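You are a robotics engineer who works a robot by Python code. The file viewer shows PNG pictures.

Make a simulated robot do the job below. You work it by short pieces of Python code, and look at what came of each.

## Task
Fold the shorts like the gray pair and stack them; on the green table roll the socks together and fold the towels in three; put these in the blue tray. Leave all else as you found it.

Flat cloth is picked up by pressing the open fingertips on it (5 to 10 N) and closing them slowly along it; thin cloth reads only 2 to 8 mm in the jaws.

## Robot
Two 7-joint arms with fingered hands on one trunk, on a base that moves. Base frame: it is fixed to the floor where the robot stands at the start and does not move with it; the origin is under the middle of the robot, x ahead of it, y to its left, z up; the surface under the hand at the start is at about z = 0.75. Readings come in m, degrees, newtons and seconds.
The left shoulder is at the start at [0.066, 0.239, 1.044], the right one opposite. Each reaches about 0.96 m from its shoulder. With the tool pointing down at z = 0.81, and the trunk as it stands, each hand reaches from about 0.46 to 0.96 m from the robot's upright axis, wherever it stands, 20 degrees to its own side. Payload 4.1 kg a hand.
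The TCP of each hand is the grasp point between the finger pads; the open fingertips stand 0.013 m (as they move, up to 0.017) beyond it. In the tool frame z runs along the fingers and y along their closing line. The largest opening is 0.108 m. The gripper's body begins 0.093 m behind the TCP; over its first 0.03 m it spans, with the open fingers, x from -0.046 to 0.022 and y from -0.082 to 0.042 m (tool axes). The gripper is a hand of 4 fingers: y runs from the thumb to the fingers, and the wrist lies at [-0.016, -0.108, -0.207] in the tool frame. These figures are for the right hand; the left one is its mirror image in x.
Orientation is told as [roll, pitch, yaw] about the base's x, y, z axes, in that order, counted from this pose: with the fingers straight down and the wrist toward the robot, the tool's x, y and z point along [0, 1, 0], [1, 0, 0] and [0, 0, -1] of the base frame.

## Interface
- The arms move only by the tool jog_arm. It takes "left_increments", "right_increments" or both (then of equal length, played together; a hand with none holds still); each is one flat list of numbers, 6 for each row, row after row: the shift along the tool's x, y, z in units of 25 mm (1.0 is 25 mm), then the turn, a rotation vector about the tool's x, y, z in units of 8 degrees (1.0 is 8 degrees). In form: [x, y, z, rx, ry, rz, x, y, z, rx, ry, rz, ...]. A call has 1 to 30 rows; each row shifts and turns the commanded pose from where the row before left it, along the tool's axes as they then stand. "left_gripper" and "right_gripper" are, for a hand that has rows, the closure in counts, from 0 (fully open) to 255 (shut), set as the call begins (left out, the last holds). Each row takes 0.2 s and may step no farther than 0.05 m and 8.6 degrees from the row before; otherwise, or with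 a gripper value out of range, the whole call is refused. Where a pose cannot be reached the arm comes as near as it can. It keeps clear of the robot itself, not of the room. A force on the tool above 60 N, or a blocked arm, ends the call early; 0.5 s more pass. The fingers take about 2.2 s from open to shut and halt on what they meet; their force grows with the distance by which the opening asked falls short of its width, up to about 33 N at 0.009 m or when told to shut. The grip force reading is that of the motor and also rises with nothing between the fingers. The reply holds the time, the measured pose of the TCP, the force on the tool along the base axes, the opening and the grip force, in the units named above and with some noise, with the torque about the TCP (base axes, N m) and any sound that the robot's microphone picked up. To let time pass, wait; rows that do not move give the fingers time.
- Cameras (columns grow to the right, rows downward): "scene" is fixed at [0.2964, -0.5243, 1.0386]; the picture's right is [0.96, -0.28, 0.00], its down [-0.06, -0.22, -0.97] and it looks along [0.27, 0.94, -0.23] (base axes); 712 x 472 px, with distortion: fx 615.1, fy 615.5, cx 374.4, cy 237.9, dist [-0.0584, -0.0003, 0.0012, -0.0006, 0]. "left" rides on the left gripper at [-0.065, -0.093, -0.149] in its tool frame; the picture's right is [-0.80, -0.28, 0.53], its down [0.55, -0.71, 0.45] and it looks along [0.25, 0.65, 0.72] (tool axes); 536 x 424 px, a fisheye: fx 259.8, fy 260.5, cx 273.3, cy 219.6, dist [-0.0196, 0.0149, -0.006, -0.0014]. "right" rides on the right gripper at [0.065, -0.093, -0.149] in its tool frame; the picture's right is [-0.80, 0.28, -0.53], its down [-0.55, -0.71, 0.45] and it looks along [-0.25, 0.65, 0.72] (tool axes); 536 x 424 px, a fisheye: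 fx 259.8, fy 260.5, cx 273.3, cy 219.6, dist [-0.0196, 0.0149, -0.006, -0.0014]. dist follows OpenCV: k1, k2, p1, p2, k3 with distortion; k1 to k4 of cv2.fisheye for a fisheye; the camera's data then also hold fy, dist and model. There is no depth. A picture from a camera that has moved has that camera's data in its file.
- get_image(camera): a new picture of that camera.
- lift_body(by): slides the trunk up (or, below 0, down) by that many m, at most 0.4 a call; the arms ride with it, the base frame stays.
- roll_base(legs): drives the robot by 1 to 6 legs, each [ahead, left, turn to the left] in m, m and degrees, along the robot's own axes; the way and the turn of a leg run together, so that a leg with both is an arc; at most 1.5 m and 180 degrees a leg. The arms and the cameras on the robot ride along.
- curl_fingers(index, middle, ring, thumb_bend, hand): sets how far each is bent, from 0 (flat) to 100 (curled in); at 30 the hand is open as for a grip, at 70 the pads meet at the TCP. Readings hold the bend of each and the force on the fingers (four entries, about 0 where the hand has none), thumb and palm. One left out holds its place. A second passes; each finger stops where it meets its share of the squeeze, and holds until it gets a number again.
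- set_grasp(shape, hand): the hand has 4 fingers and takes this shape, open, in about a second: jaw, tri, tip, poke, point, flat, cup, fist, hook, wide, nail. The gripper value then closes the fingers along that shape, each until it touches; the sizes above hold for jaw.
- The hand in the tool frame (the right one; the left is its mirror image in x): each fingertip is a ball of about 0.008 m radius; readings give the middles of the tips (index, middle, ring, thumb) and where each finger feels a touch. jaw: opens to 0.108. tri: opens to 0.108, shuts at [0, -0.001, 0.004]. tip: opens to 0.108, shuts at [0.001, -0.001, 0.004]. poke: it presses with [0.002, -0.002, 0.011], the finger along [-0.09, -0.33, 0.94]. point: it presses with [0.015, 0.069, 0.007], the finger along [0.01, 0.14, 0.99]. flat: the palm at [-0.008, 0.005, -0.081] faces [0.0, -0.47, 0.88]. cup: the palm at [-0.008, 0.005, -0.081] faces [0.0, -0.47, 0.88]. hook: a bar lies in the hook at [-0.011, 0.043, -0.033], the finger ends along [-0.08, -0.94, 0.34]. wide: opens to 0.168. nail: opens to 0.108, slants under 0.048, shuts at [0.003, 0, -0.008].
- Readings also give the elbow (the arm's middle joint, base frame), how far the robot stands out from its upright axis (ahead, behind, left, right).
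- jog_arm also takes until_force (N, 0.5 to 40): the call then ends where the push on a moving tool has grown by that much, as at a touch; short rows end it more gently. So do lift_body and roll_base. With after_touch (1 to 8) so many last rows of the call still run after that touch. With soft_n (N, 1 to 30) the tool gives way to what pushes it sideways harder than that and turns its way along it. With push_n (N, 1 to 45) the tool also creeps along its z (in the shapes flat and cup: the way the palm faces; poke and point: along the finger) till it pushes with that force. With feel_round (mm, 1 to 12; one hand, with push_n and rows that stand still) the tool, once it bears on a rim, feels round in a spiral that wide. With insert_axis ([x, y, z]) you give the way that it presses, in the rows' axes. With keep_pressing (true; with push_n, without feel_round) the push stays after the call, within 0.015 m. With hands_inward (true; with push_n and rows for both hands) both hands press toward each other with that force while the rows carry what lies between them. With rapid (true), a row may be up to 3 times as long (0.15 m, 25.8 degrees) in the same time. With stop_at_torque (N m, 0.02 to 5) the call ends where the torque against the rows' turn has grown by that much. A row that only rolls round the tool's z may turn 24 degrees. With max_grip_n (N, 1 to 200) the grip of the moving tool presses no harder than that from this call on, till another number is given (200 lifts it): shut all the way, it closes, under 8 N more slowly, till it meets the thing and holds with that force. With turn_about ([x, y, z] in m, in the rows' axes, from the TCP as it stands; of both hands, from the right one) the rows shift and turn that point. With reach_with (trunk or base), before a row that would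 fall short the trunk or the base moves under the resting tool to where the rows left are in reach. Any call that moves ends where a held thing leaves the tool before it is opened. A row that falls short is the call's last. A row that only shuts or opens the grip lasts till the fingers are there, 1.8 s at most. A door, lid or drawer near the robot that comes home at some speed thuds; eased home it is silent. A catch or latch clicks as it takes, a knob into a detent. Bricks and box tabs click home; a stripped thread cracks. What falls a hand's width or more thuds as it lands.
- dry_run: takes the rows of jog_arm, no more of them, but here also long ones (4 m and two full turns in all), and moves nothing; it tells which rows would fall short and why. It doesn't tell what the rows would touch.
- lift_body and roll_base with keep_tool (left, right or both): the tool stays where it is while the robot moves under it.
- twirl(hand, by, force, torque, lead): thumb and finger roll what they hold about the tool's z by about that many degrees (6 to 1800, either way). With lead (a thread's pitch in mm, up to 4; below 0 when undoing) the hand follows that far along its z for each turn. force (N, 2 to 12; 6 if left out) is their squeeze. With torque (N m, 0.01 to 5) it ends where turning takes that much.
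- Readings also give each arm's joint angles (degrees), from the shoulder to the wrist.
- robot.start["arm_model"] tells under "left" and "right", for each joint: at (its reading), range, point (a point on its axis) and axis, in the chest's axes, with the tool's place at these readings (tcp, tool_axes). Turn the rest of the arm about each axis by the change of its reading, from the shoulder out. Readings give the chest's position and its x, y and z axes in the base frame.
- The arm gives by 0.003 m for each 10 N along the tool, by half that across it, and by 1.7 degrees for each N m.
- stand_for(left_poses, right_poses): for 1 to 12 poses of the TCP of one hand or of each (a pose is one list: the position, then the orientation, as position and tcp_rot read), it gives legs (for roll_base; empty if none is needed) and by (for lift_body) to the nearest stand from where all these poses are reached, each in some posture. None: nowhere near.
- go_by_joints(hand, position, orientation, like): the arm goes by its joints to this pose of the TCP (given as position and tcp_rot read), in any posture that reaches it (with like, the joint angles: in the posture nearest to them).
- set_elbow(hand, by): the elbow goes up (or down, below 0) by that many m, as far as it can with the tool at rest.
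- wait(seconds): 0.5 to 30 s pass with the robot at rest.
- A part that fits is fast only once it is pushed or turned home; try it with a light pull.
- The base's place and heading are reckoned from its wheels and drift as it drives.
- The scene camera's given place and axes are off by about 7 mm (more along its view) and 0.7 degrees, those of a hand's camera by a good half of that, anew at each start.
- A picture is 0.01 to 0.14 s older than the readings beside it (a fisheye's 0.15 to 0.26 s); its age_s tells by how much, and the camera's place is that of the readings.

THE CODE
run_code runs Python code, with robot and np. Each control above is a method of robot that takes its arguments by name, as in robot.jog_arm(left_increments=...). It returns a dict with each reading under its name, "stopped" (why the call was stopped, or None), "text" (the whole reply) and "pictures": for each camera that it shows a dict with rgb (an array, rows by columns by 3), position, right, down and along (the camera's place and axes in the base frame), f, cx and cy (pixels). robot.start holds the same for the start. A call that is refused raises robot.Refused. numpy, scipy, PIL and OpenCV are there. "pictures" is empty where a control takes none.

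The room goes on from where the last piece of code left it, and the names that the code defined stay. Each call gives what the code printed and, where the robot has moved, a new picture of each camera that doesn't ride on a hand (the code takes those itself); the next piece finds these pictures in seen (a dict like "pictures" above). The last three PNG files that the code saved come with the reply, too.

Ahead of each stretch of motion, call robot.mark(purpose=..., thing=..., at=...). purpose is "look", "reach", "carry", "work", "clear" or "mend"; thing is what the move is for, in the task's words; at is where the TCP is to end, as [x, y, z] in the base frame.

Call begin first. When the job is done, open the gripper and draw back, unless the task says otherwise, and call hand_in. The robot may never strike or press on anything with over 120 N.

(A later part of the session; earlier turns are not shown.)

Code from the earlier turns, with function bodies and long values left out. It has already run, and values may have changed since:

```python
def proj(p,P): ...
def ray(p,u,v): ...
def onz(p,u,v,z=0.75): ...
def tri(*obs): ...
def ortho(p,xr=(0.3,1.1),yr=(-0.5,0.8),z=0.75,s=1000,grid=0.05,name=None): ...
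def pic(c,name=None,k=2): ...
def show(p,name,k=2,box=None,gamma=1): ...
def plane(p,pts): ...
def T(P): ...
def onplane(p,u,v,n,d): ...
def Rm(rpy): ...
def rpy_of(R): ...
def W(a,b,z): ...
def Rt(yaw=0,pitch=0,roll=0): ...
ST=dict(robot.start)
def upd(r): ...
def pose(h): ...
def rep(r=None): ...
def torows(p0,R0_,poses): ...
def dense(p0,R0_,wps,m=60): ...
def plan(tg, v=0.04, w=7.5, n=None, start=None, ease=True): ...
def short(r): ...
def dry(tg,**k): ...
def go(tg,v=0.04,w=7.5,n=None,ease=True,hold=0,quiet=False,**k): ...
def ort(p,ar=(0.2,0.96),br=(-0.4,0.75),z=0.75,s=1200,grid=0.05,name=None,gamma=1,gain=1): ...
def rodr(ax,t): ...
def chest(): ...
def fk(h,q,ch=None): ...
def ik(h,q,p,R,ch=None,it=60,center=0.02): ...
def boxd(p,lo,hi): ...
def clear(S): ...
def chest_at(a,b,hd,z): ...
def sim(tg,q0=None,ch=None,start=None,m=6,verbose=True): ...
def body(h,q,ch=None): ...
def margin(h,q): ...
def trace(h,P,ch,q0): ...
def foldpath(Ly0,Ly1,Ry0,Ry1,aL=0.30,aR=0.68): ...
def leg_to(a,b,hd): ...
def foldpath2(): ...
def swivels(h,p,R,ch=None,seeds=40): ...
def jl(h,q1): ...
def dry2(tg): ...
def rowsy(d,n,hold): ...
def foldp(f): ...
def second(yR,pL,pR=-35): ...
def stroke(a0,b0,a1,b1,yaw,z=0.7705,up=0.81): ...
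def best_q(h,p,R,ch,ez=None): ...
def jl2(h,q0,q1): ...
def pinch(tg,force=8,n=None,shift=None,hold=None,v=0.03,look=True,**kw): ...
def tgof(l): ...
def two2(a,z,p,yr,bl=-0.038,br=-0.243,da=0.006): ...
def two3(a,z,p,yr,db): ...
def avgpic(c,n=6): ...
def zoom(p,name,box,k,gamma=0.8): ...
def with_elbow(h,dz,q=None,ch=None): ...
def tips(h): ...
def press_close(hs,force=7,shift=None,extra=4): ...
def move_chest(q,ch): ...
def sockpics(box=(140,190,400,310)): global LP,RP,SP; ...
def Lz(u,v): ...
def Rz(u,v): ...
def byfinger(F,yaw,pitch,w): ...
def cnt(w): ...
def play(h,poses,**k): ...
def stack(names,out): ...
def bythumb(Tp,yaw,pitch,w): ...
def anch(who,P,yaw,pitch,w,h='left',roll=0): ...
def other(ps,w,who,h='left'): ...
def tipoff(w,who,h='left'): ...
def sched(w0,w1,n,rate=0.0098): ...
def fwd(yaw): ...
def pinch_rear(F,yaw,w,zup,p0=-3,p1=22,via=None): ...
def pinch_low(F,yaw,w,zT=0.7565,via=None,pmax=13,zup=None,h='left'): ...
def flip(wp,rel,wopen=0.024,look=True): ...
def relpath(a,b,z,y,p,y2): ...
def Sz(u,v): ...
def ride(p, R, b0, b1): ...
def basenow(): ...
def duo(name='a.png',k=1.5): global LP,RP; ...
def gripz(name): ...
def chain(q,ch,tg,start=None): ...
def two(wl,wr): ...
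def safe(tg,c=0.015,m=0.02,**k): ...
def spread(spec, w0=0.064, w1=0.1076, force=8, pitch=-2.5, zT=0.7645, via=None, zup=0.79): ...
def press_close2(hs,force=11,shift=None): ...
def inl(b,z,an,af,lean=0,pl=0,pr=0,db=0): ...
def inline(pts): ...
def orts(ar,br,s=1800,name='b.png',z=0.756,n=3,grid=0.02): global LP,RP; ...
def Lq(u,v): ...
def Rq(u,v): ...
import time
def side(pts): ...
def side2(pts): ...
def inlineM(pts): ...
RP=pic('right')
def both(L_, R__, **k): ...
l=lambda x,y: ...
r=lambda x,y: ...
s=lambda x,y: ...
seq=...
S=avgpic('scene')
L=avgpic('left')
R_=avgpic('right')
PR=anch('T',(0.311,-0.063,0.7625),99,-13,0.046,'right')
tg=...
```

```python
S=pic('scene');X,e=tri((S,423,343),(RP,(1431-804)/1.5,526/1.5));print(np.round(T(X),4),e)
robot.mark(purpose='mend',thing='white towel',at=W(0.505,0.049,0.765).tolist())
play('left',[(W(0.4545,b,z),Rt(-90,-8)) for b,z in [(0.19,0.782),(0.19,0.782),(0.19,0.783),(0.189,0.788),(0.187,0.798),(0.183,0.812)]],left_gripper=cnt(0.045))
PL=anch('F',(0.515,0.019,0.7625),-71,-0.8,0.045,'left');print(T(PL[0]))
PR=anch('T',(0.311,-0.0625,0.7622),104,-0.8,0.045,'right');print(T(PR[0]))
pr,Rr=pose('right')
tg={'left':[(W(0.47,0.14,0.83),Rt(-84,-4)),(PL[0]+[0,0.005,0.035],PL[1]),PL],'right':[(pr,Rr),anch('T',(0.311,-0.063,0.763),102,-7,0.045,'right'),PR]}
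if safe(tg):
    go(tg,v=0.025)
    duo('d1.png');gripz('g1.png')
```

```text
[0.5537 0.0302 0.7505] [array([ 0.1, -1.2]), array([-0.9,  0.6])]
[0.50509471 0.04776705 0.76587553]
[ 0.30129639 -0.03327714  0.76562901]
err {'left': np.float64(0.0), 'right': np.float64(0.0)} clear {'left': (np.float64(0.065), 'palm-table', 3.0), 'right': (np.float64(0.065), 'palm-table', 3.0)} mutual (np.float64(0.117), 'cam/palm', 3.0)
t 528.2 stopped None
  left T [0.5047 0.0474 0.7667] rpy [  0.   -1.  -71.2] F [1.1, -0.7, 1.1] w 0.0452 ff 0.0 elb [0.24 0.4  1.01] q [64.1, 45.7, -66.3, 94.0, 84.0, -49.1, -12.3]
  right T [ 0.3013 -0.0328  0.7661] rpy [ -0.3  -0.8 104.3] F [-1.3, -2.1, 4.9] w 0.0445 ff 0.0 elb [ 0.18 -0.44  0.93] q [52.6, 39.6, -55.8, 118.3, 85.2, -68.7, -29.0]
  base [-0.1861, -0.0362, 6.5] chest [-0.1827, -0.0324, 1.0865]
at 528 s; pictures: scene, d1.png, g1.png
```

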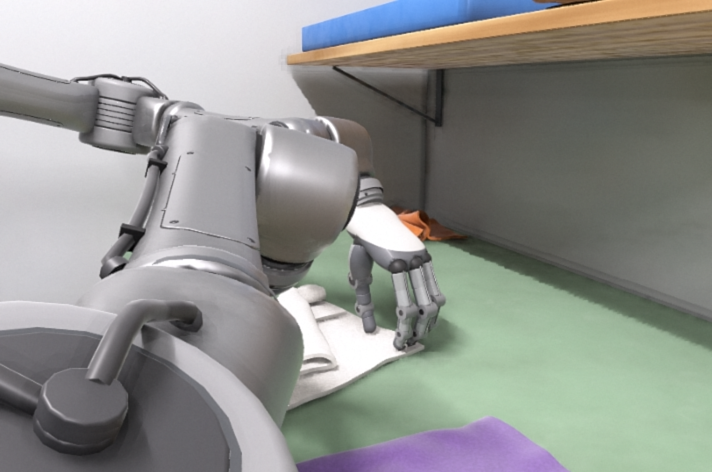

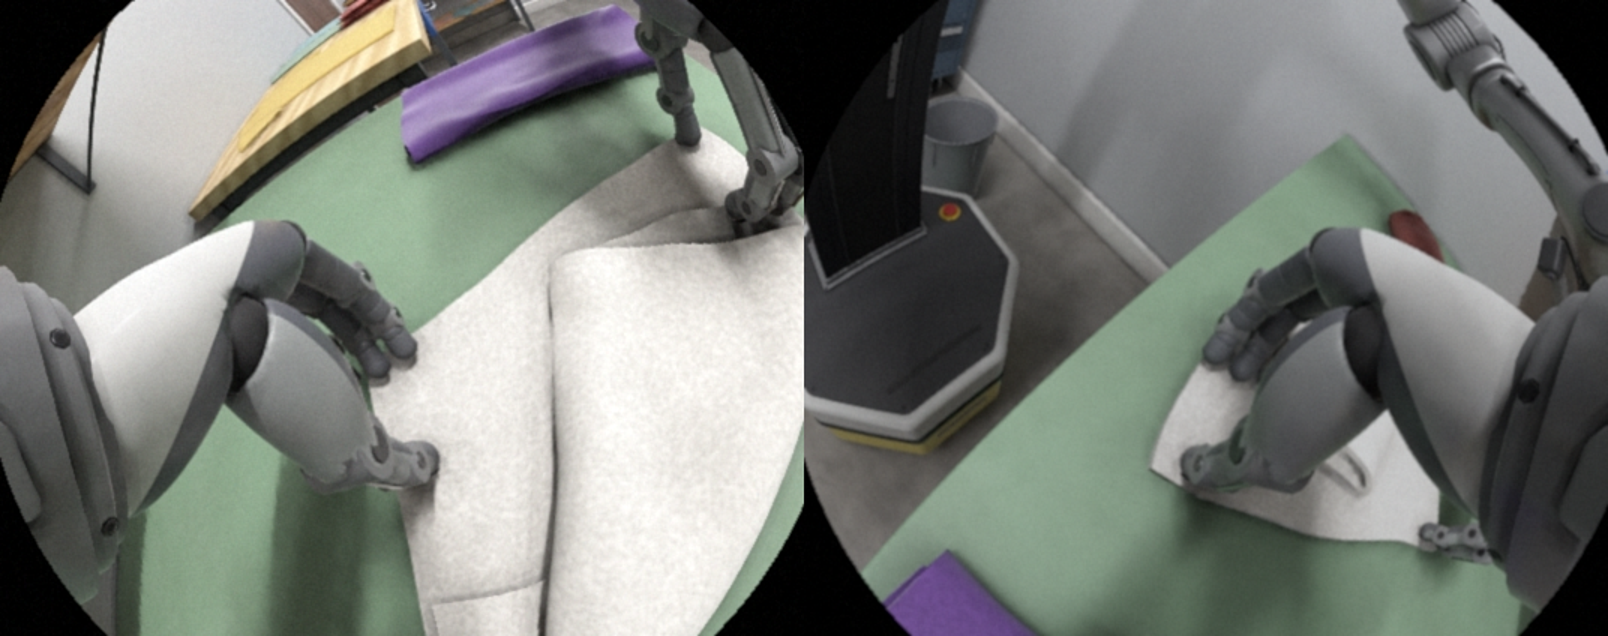

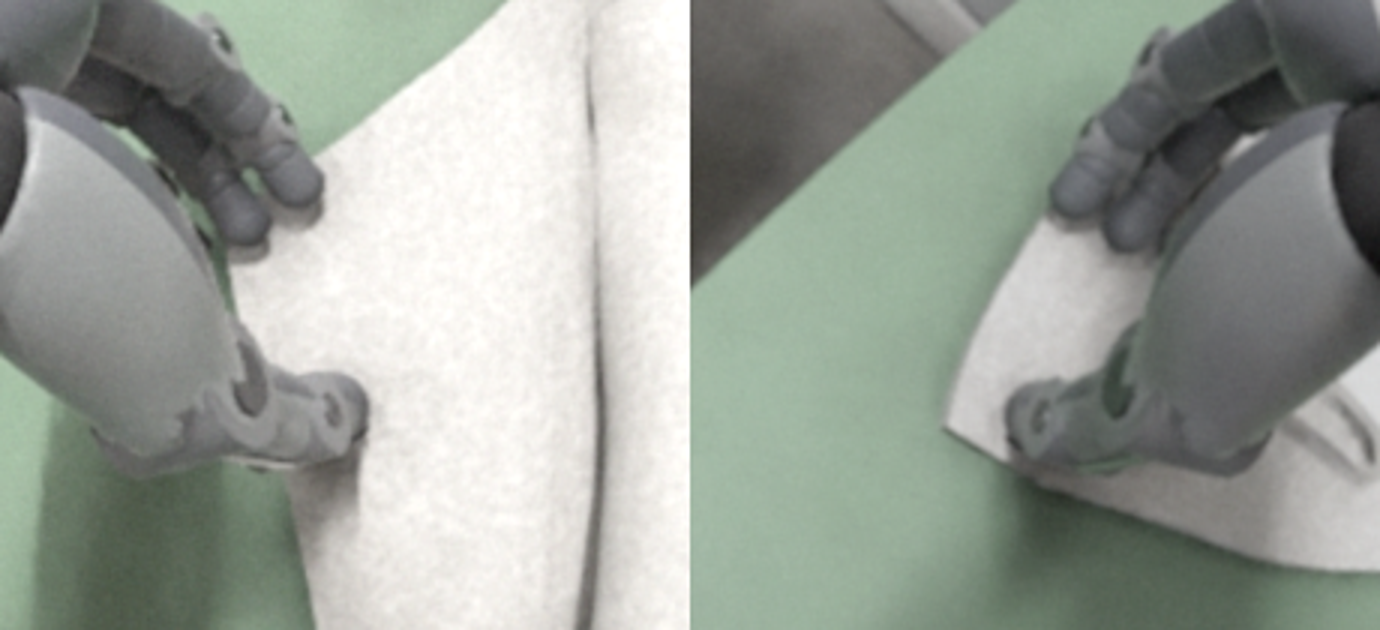

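```python
L=avgpic('left');zoom(L,'z1.png',(420,90,536,190),9,1.5)
print([np.round(proj(L,W(*t)),1).tolist() for t in tips('right')], np.round(tips('right'),4))
ort(L,(0.26,0.44),(-0.09,0.09),0.758,5000,0.02,'o2.png',2.0)
```

```text
[[522.9, 126.4], [509.2, 135.7], [497.2, 141.1], [463.7, 92.3]] [[ 0.2866 -0.0047  0.7628]
 [ 0.304  -0.0016  0.7617]
 [ 0.3205  0.0037  0.7671]
 [ 0.3123 -0.0625  0.7621]]
at 528 s; pictures: z1.png, o2.png
```

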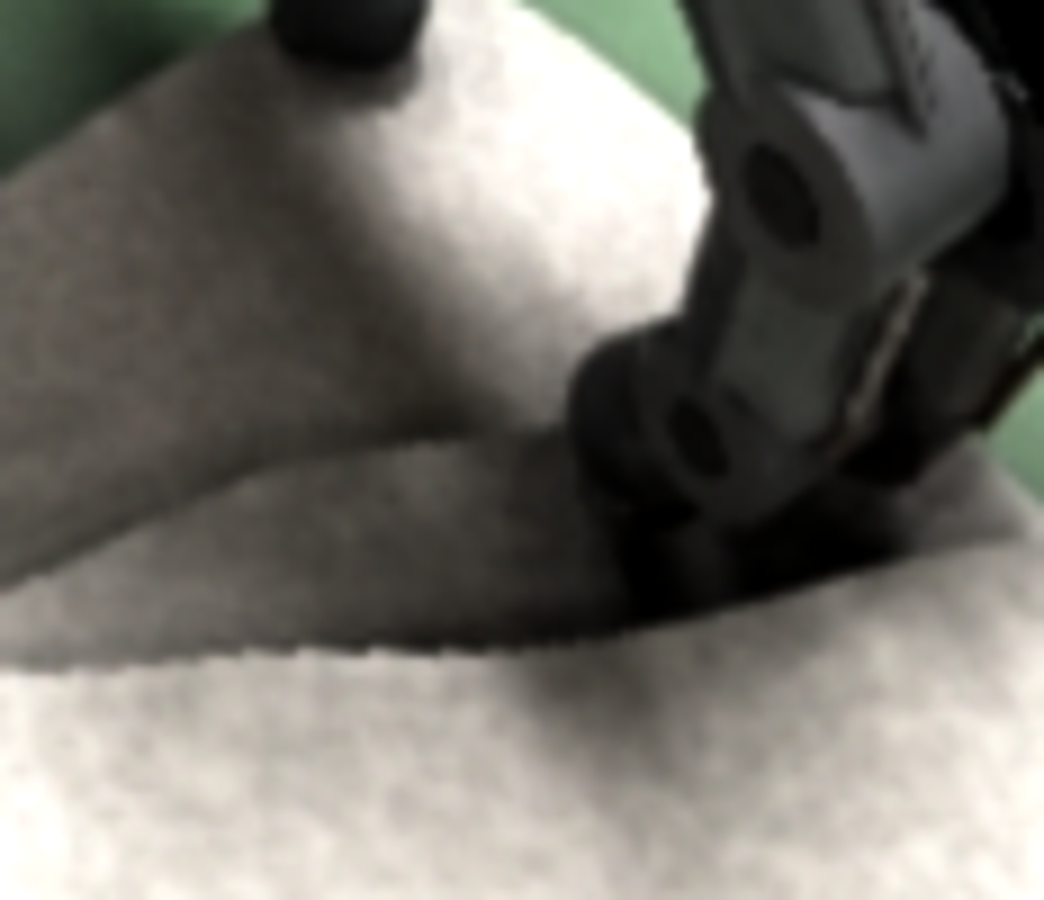

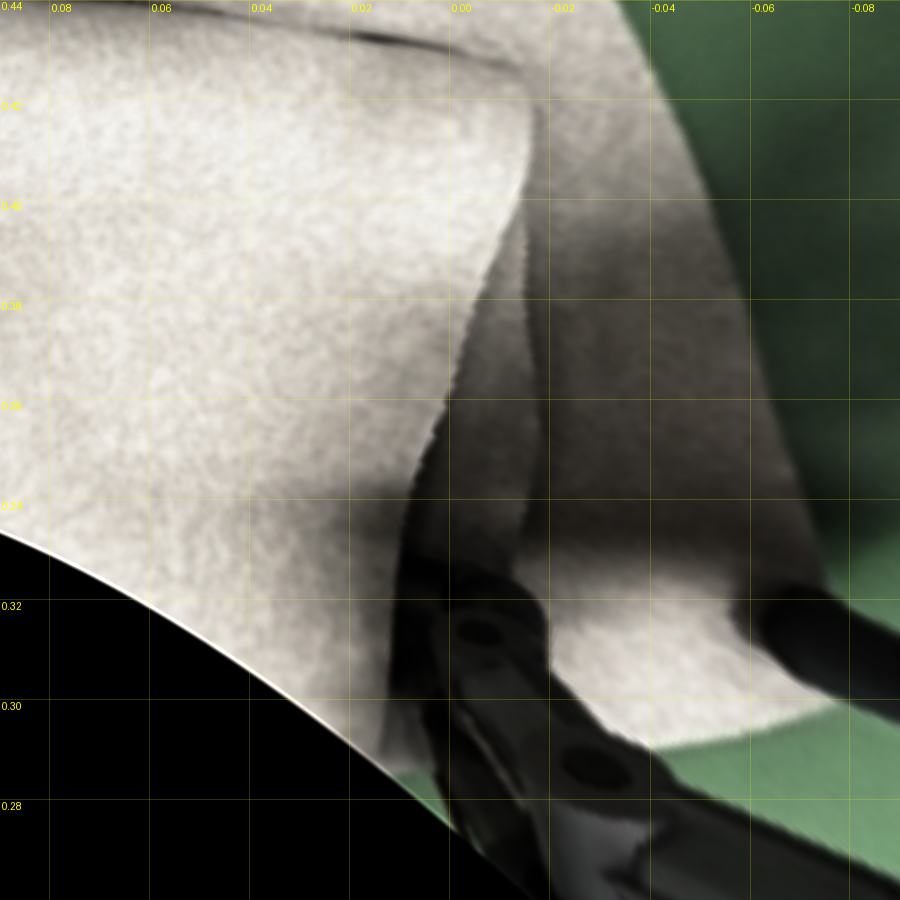

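```python
P1=anch('T',(0.312,-0.0625,0.7665),104,-3,0.039,'right',roll=6);P2=anch('T',(0.313,-0.062,0.7625),104,-0.8,0.039,'right',roll=6)
play('right',[anch('T',(0.312,-0.0625,0.766),104,-3,0.045,'right',roll=3),P1,P1,P2],right_gripper=cnt(0.039));print(np.round(tips('right'),4))
press_close2(['left','right'],11)
tl,tr=T(pose('left')[0]),T(pose('right')[0]);print(tl,tr)
tg={'left':[(W(tl[0],tl[1],0.787),Rt(-72,-0.8)),(W(0.505,0.02,0.825),Rt(-80,0))],'right':[(W(tr[0],tr[1],0.787),Rt(103,-0.8,5)),(W(0.298,-0.04,0.825),Rt(98,0,2))]}
go(tg,v=0.016)
duo('d1.png');gripz('g1.png')
```

```text
[[ 0.2874 -0.0121  0.7669]
 [ 0.3055 -0.0079  0.766 ]
 [ 0.3231 -0.003   0.7682]
 [ 0.3107 -0.0621  0.7647]]
pressed {'left': ([0.7616, 0.7616, 0.7663, 0.7609], [0.5, -1.2, 11.2]), 'right': ([0.7637, 0.7628, 0.7652, 0.7621], [0.3, -4.1, 8.9])} None
closed {'left': ([[0.4985, 0.0408, 0.7612], [0.5148, 0.0456, 0.7613], [0.5309, 0.0557, 0.7656], [0.501, 0.0565, 0.7623]], [0.7, -1.2, 11.4], 0.0), 'right': ([[0.2935, -0.0375, 0.7628], [0.3092, -0.0268, 0.7607], [0.3274, -0.0283, 0.7626], [0.3024, -0.0412, 0.7631]], [0.0, -2.8, 9.9], 0.0)}
[0.50521822 0.04703009 0.7655    ] [ 0.30247722 -0.03511209  0.7658    ]
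t 535.0 stopped None
  left T [0.5043 0.02   0.819 ] rpy [ -0.5   0.2 -80.1] F [1.4, -0.3, -0.8] w 0.0 ff 33.6 elb [0.26 0.38 1.04] q [69.8, 43.0, -63.3, 90.5, 93.3, -57.5, -21.5]
  right T [ 0.2977 -0.0412  0.8217] rpy [ 2.  -0.1 97.6] F [0.1, -1.3, -1.6] w 0.0 ff 33.4 elb [ 0.18 -0.45  0.96] q [56.1, 42.6, -52.4, 122.9, 87.6, -70.7, -17.3]
  base [-0.1861, -0.0362, 6.5] chest [-0.1821, -0.0326, 1.0864]
at 535 s; pictures: scene, d1.png, g1.png
```

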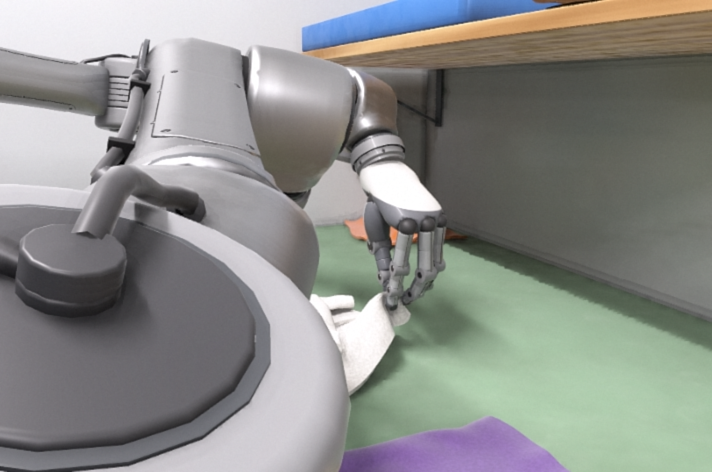

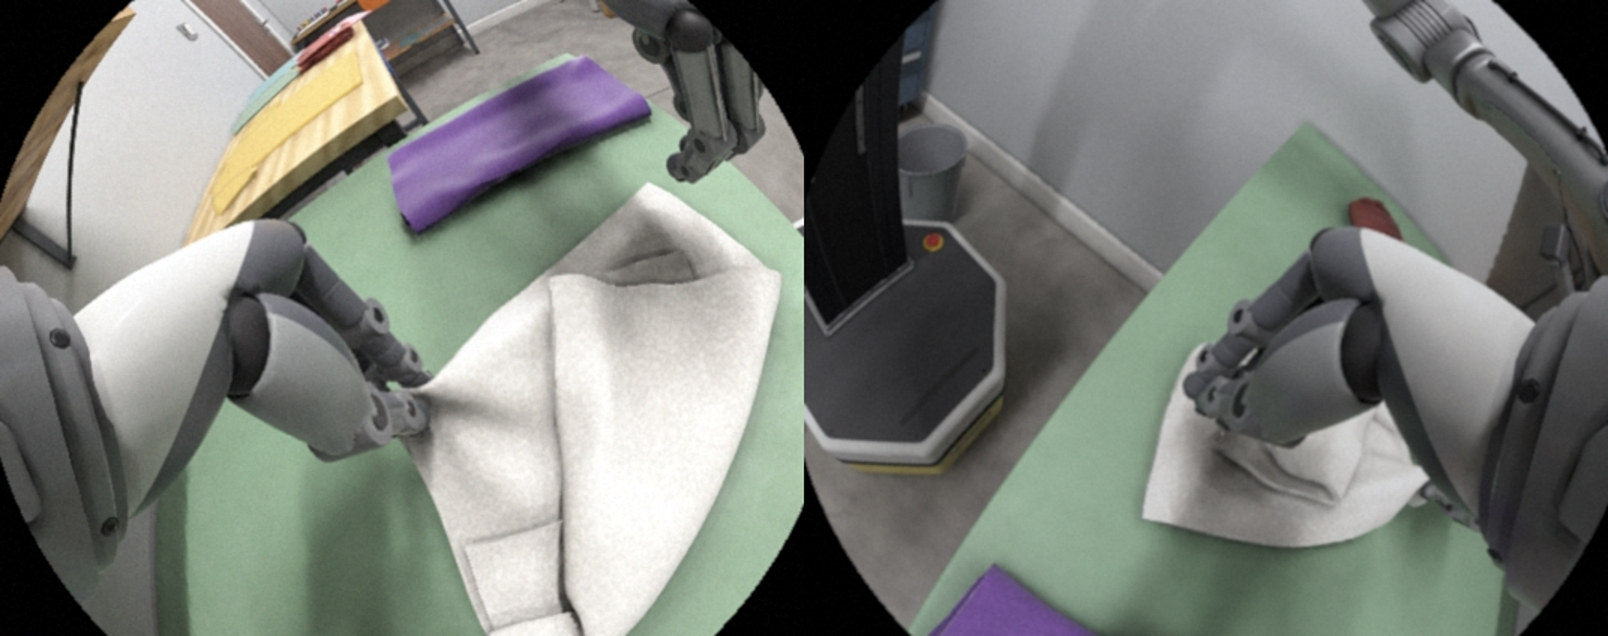

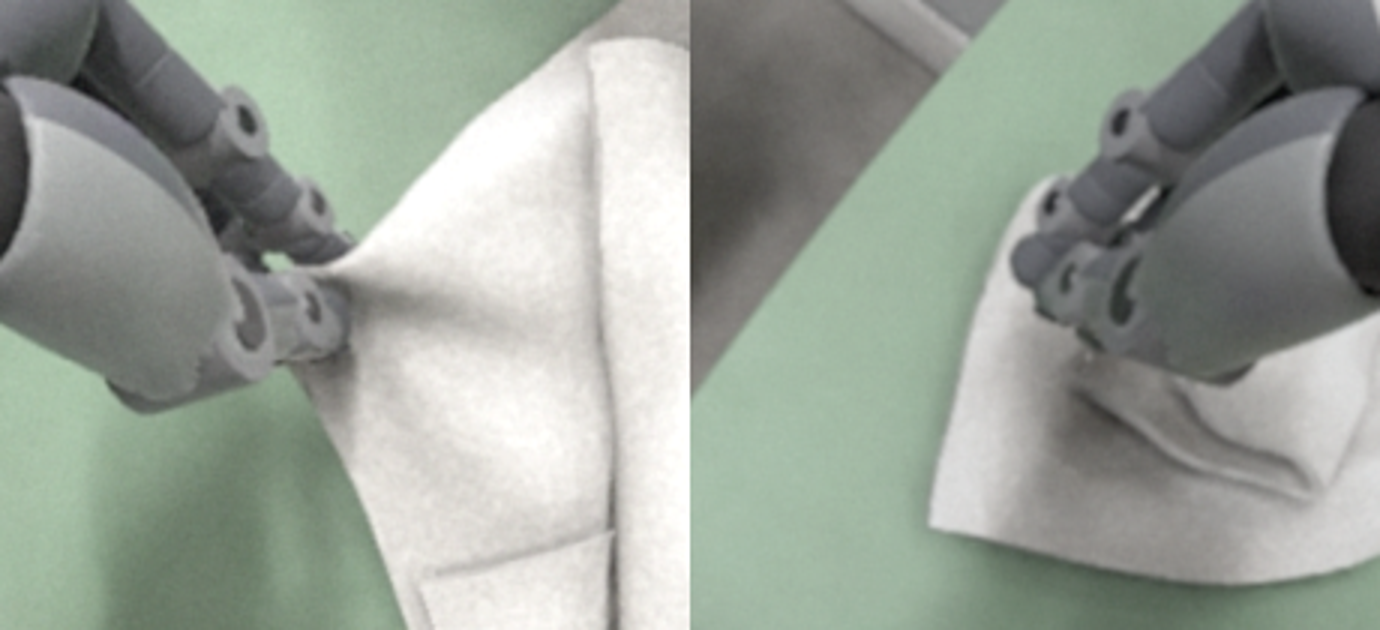

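```python
orts((0.24,0.46),(-0.12,0.12),3600,'o1.png',0.757)
```

```text
at 538 s; pictures: o1.png
```

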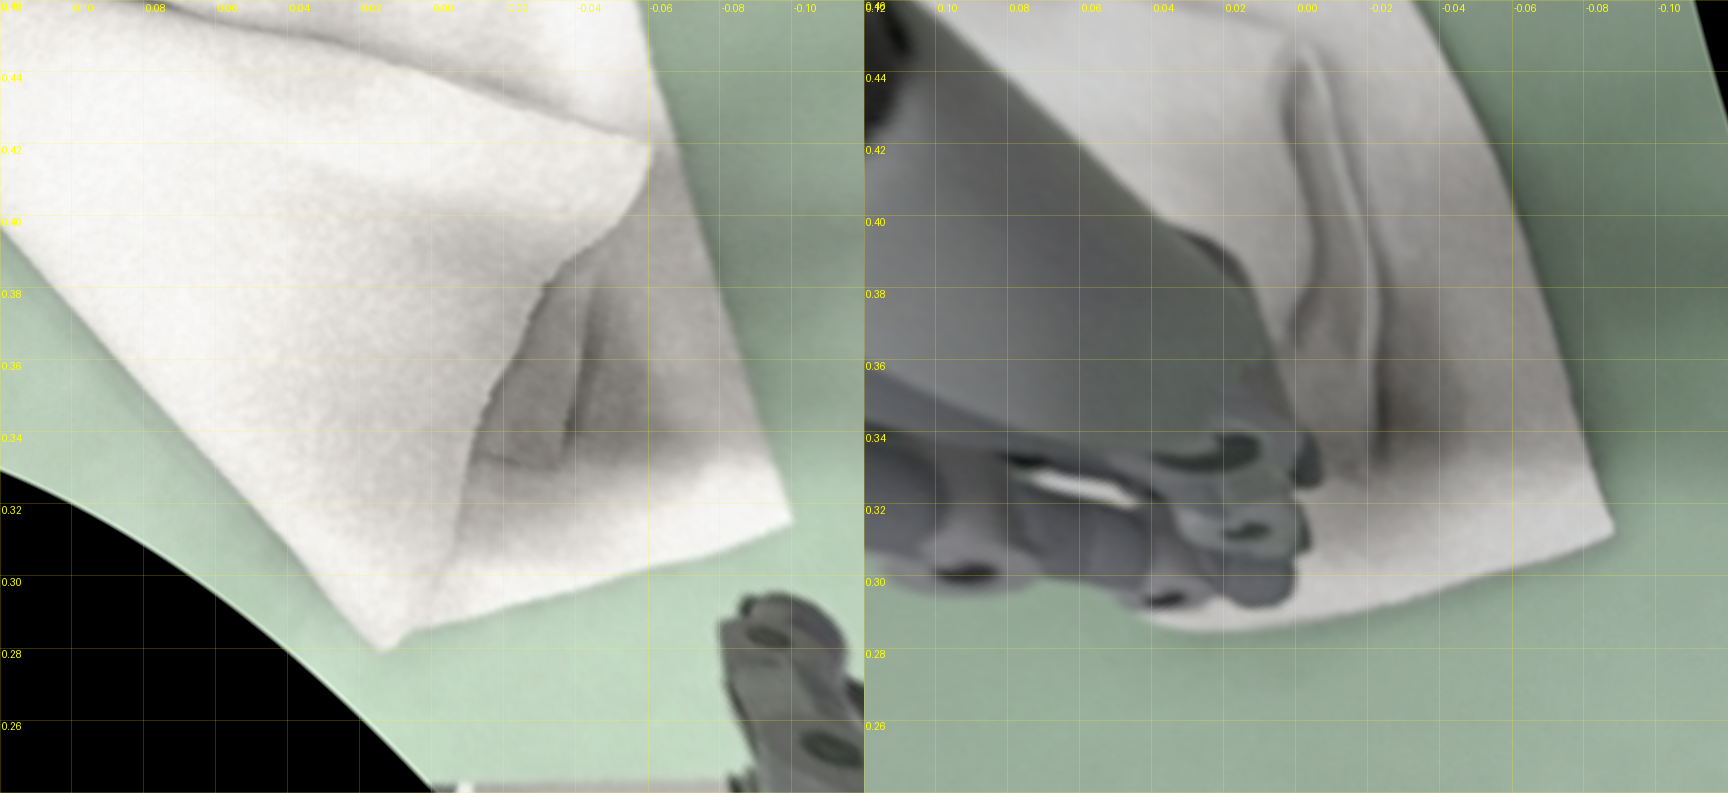

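```python
c=np.array([0.313,-0.091]);u=np.array([-0.309,0.951]);v=np.array([0.951,0.309])
th=c+0.011*u+0.017*v
PR=anch('T',(th[0],th[1],0.7622),111,-1.5,0.045,'right',roll=-4);print(T(PR[0]))
robot.mark(purpose='mend',thing='white towel',at=PR[0].tolist())
tg={'right':[(W(0.305,-0.048,0.81),Rt(104,-1,-2)),(PR[0]+[0,0,0.022],PR[1]),PR]}
go(tg,n=8,quiet=True,right_gripper=cnt(0.045));print(np.round(tips('right'),4),ST['right_wrist_force'],ST['right_gripper_width'])
duo('d1.png');gripz('g1.png')
```

```text
[ 0.31239954 -0.04757356  0.76583296]
[[ 0.293  -0.0218  0.762 ]
 [ 0.3099 -0.0154  0.7632]
 [ 0.327  -0.0076  0.7685]
 [ 0.3262 -0.0746  0.7628]] [-0.2, -3.9, 3.4] 0.0452
at 540 s; pictures: scene, d1.png, g1.png
```

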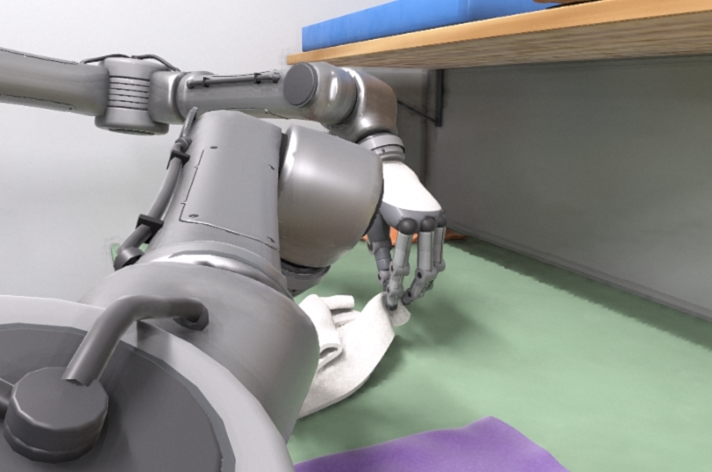

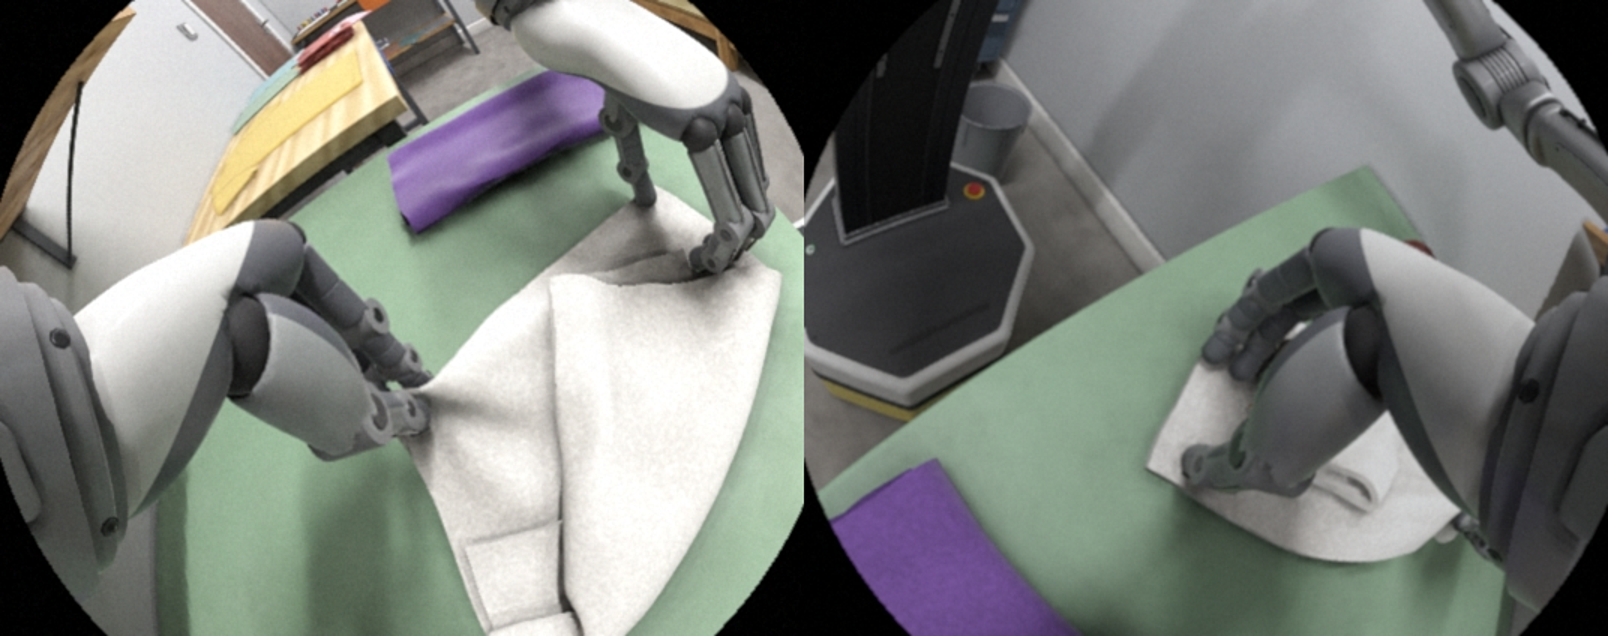

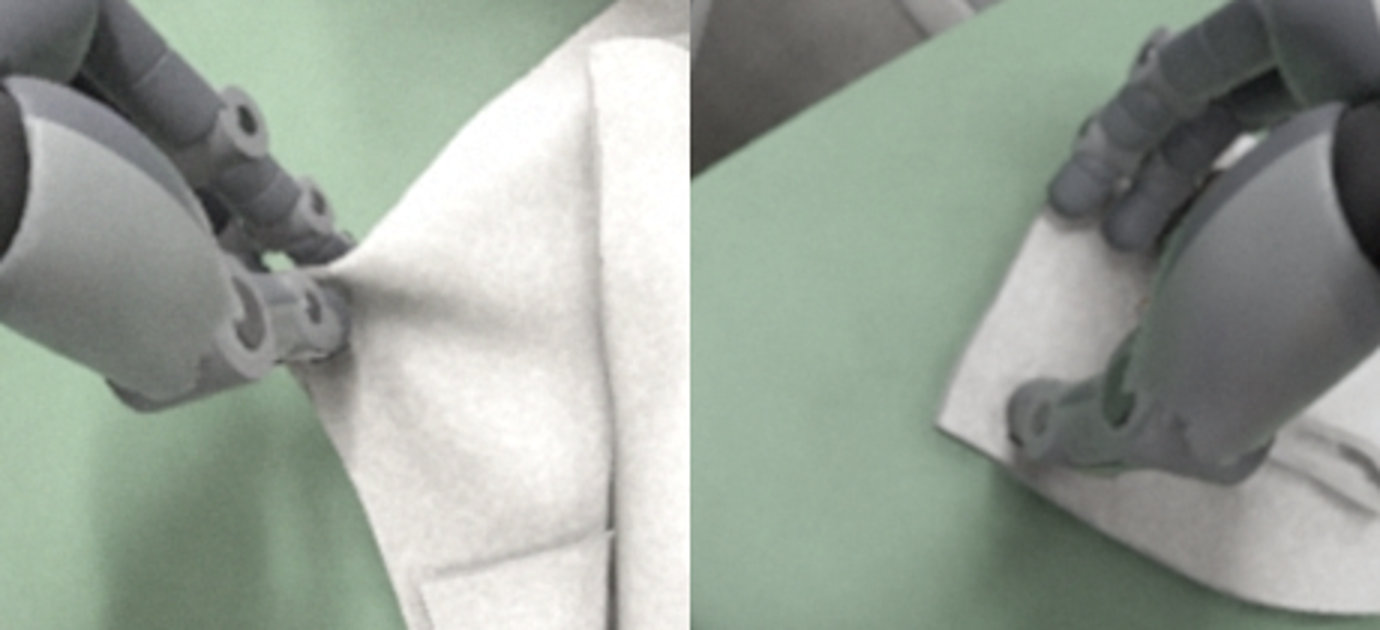

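```python
press_close2(['right'],14)
tl,tr=T(pose('left')[0]),T(pose('right')[0]);print(tl,tr)
tg={'left':[(W(0.504,0.018,0.82),Rt(-81,0)),(W(0.502,0.0,0.828),Rt(-85,0))],'right':[(W(tr[0],tr[1],0.787),Rt(110,-1,-3)),(W(0.302,-0.045,0.828),Rt(100,0,-1))]}
go(tg,v=0.016)
duo('d1.png');gripz('g1.png')
```

```text
pressed {'right': ([0.7611, 0.7623, 0.7676, 0.7622], [-3.1, -4.5, 12.7])} None
closed {'right': ([[0.3069, -0.0531, 0.761], [0.3232, -0.0436, 0.7618], [0.3381, -0.0369, 0.7661], [0.319, -0.0623, 0.7622]], [1.0, -4.8, 12.1], 0.0)}
[0.50447111 0.01990056 0.8196    ] [ 0.31326836 -0.0472941   0.7647    ]
t 546.2 stopped None
  left T [5.019e-01 3.000e-04 8.279e-01] rpy [  0.2   0.1 -84.9] F [1.2, 0.2, -0.2] w 0.0 ff 32.7 elb [0.27 0.36 1.04] q [71.2, 40.6, -62.5, 88.6, 95.2, -59.5, -26.0]
  right T [ 0.3014 -0.0453  0.823 ] rpy [ -1.   -0.5 100.2] F [-0.2, -1.8, 0.5] w 0.0 ff 33.4 elb [ 0.18 -0.45  0.96] q [55.6, 43.3, -51.8, 123.5, 87.2, -70.2, -21.2]
  base [-0.1861, -0.0362, 6.5] chest [-0.182, -0.0327, 1.0864]
at 546 s; pictures: scene, d1.png, g1.png
```

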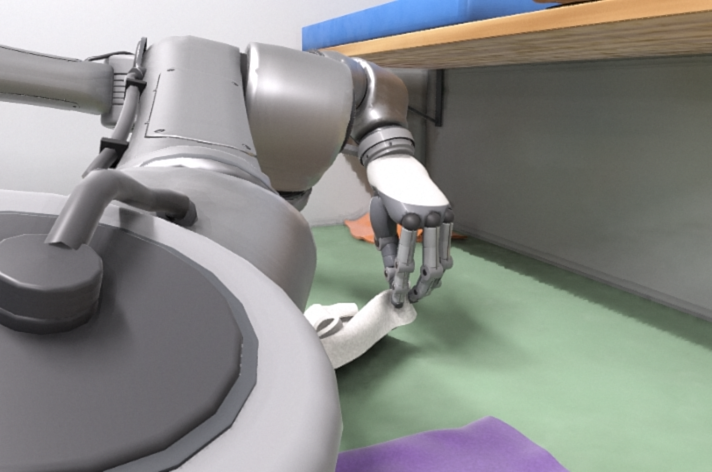

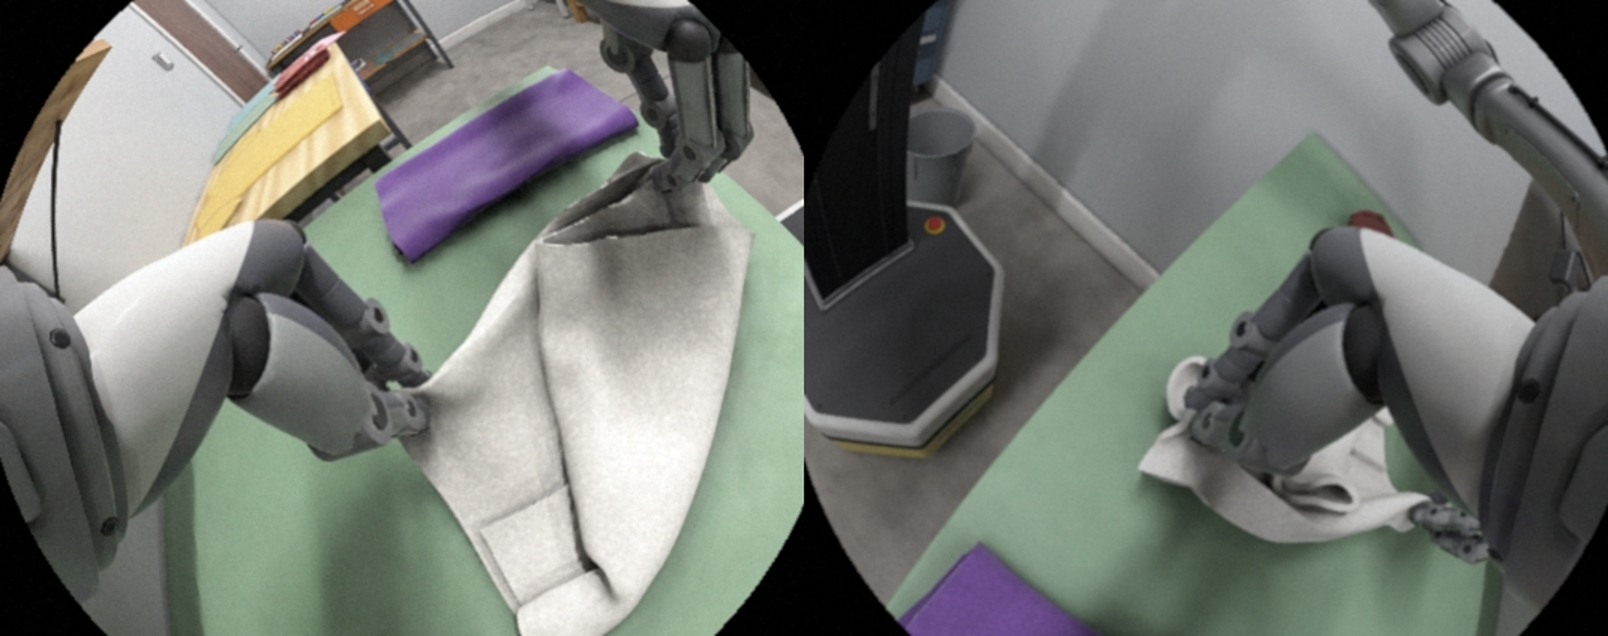

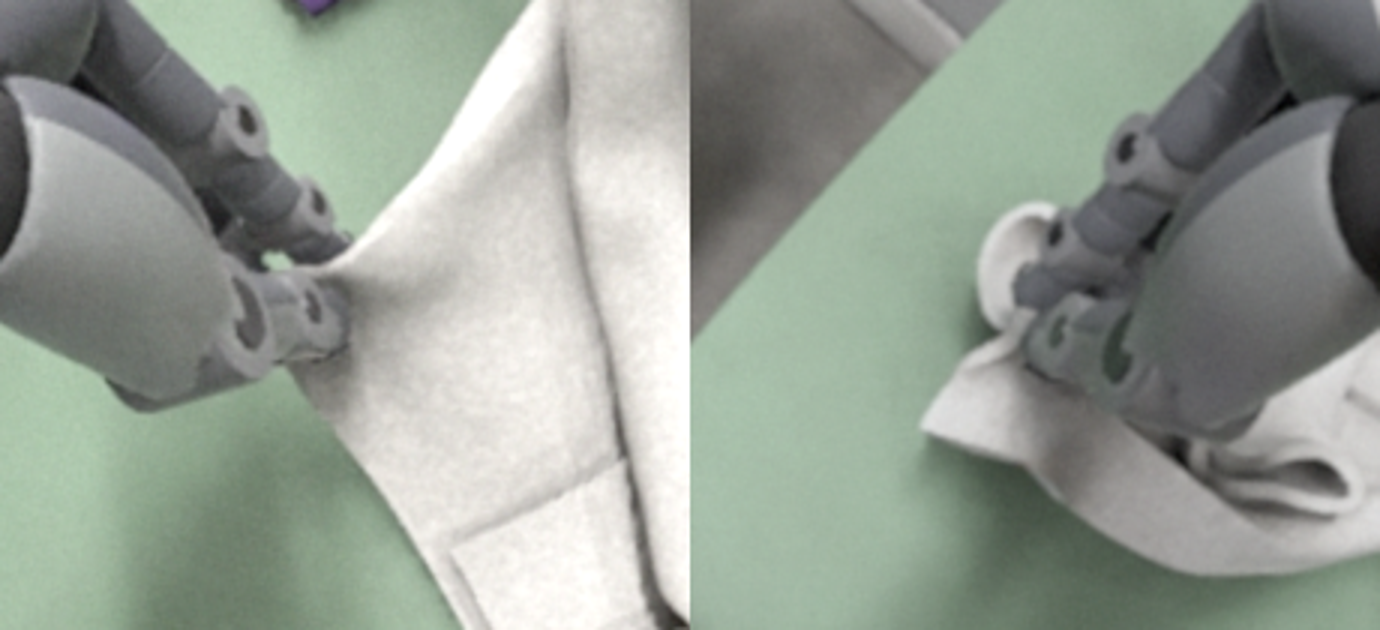

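```python
robot.mark(purpose='mend',thing='white towel',at=W(0.29,-0.03,0.95).tolist())
tg=two([(0.499,-0.015,0.88,-88,0),(0.496,-0.03,0.94,-90,0)],[(0.296,-0.04,0.88,95,0),(0.29,-0.03,0.94,90,0)])
if safe(tg):
    go(tg,v=0.022)
    duo('d1.png');gripz('g1.png')
```

```text
err {'left': np.float64(0.0), 'right': np.float64(0.0)} clear {'left': (np.float64(0.028), 'wrist-shelf', 1.5), 'right': (np.float64(0.125), 'palm-table', 0.0)} mutual (np.float64(0.102), 'cam/palm', 2.0)
t 548.3 stopped None
  left T [ 0.4964 -0.0298  0.9399] rpy [  0.    0.  -89.8] F [1.5, -1.5, -0.6] w 0.0 ff 32.9 elb [0.28 0.33 1.1 ] q [80.7, 39.4, -58.1, 86.2, 103.0, -68.6, -26.5]
  right T [ 0.2909 -0.0296  0.9404] rpy [ 0.1  0.4 89.8] F [0.5, -3.1, 0.6] w 0.0 ff 33.1 elb [ 0.21 -0.44  1.03] q [66.4, 44.7, -45.6, 128.8, 91.2, -74.5, 0.6]
  base [-0.1861, -0.0362, 6.5] chest [-0.1819, -0.0328, 1.0858]
at 549 s; pictures: scene, d1.png, g1.png
```

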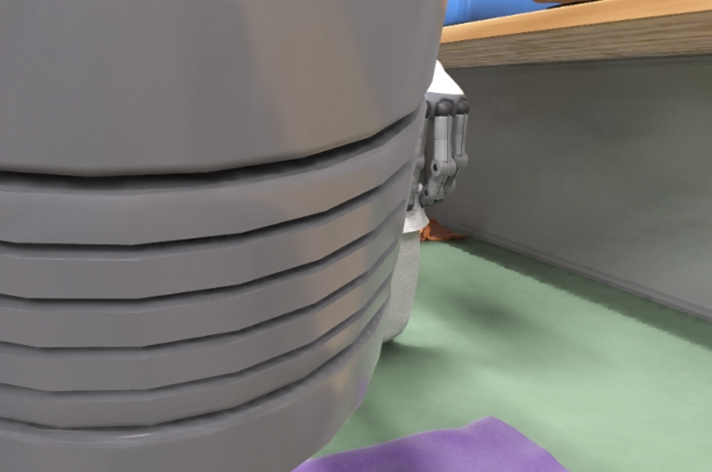

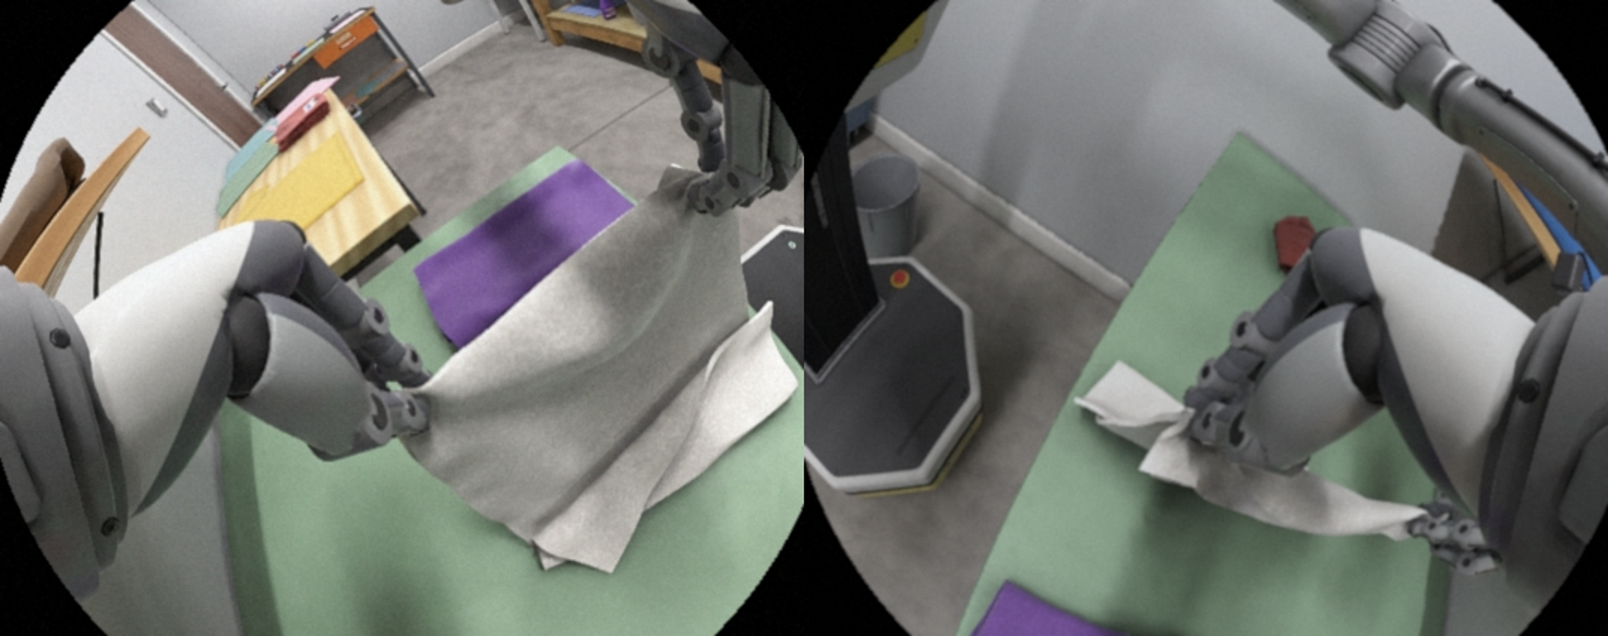

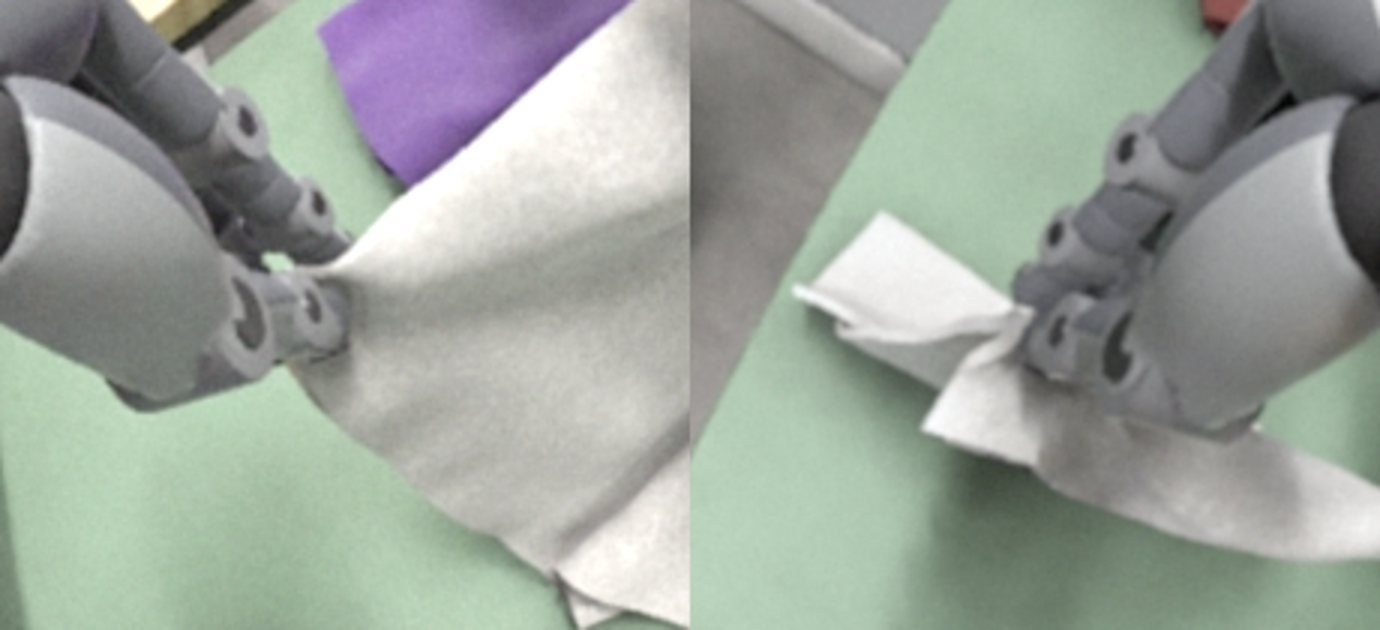

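```python
tg=inlineM([(-0.05,1.05,0.29,0.496,6),(-0.10,1.13,0.29,0.496,9),(-0.15,1.145,0.29,0.496,9)])
if safe(tg):
    robot.mark(purpose='mend',thing='white towel',at=W(0.29,-0.15,1.145).tolist())
    go(tg,v=0.025,hold=3)
    time.sleep(1.0)
    duo('d1.png')
```

```text
err {'left': np.float64(0.0), 'right': np.float64(0.0)} clear {'left': (np.float64(0.031), 'wrist-shelf', 0.0), 'right': (np.float64(0.228), 'elbow-table', 0.0)} mutual (np.float64(0.09), 'cam/palm', 3.0)
t 553.0 stopped None
  left T [ 0.4952 -0.1503  1.1451] rpy [  9.   0. -90.] F [0.9, -0.7, -1.0] w 0.0 ff 33.2 elb [0.28 0.21 1.22] q [103.3, 27.2, -55.1, 68.8, 103.1, -75.8, -22.3]
  right T [ 0.2904 -0.1506  1.1444] rpy [-8.8 -0.3 90.3] F [-1.3, -3.8, 0.0] w 0.0 ff 33.0 elb [ 0.16 -0.51  1.15] q [77.9, 61.4, -24.0, 122.6, 117.3, -86.5, -8.7]
  base [-0.1861, -0.0362, 6.5] chest [-0.182, -0.0339, 1.0862]
at 554 s; pictures: scene, d1.png
```

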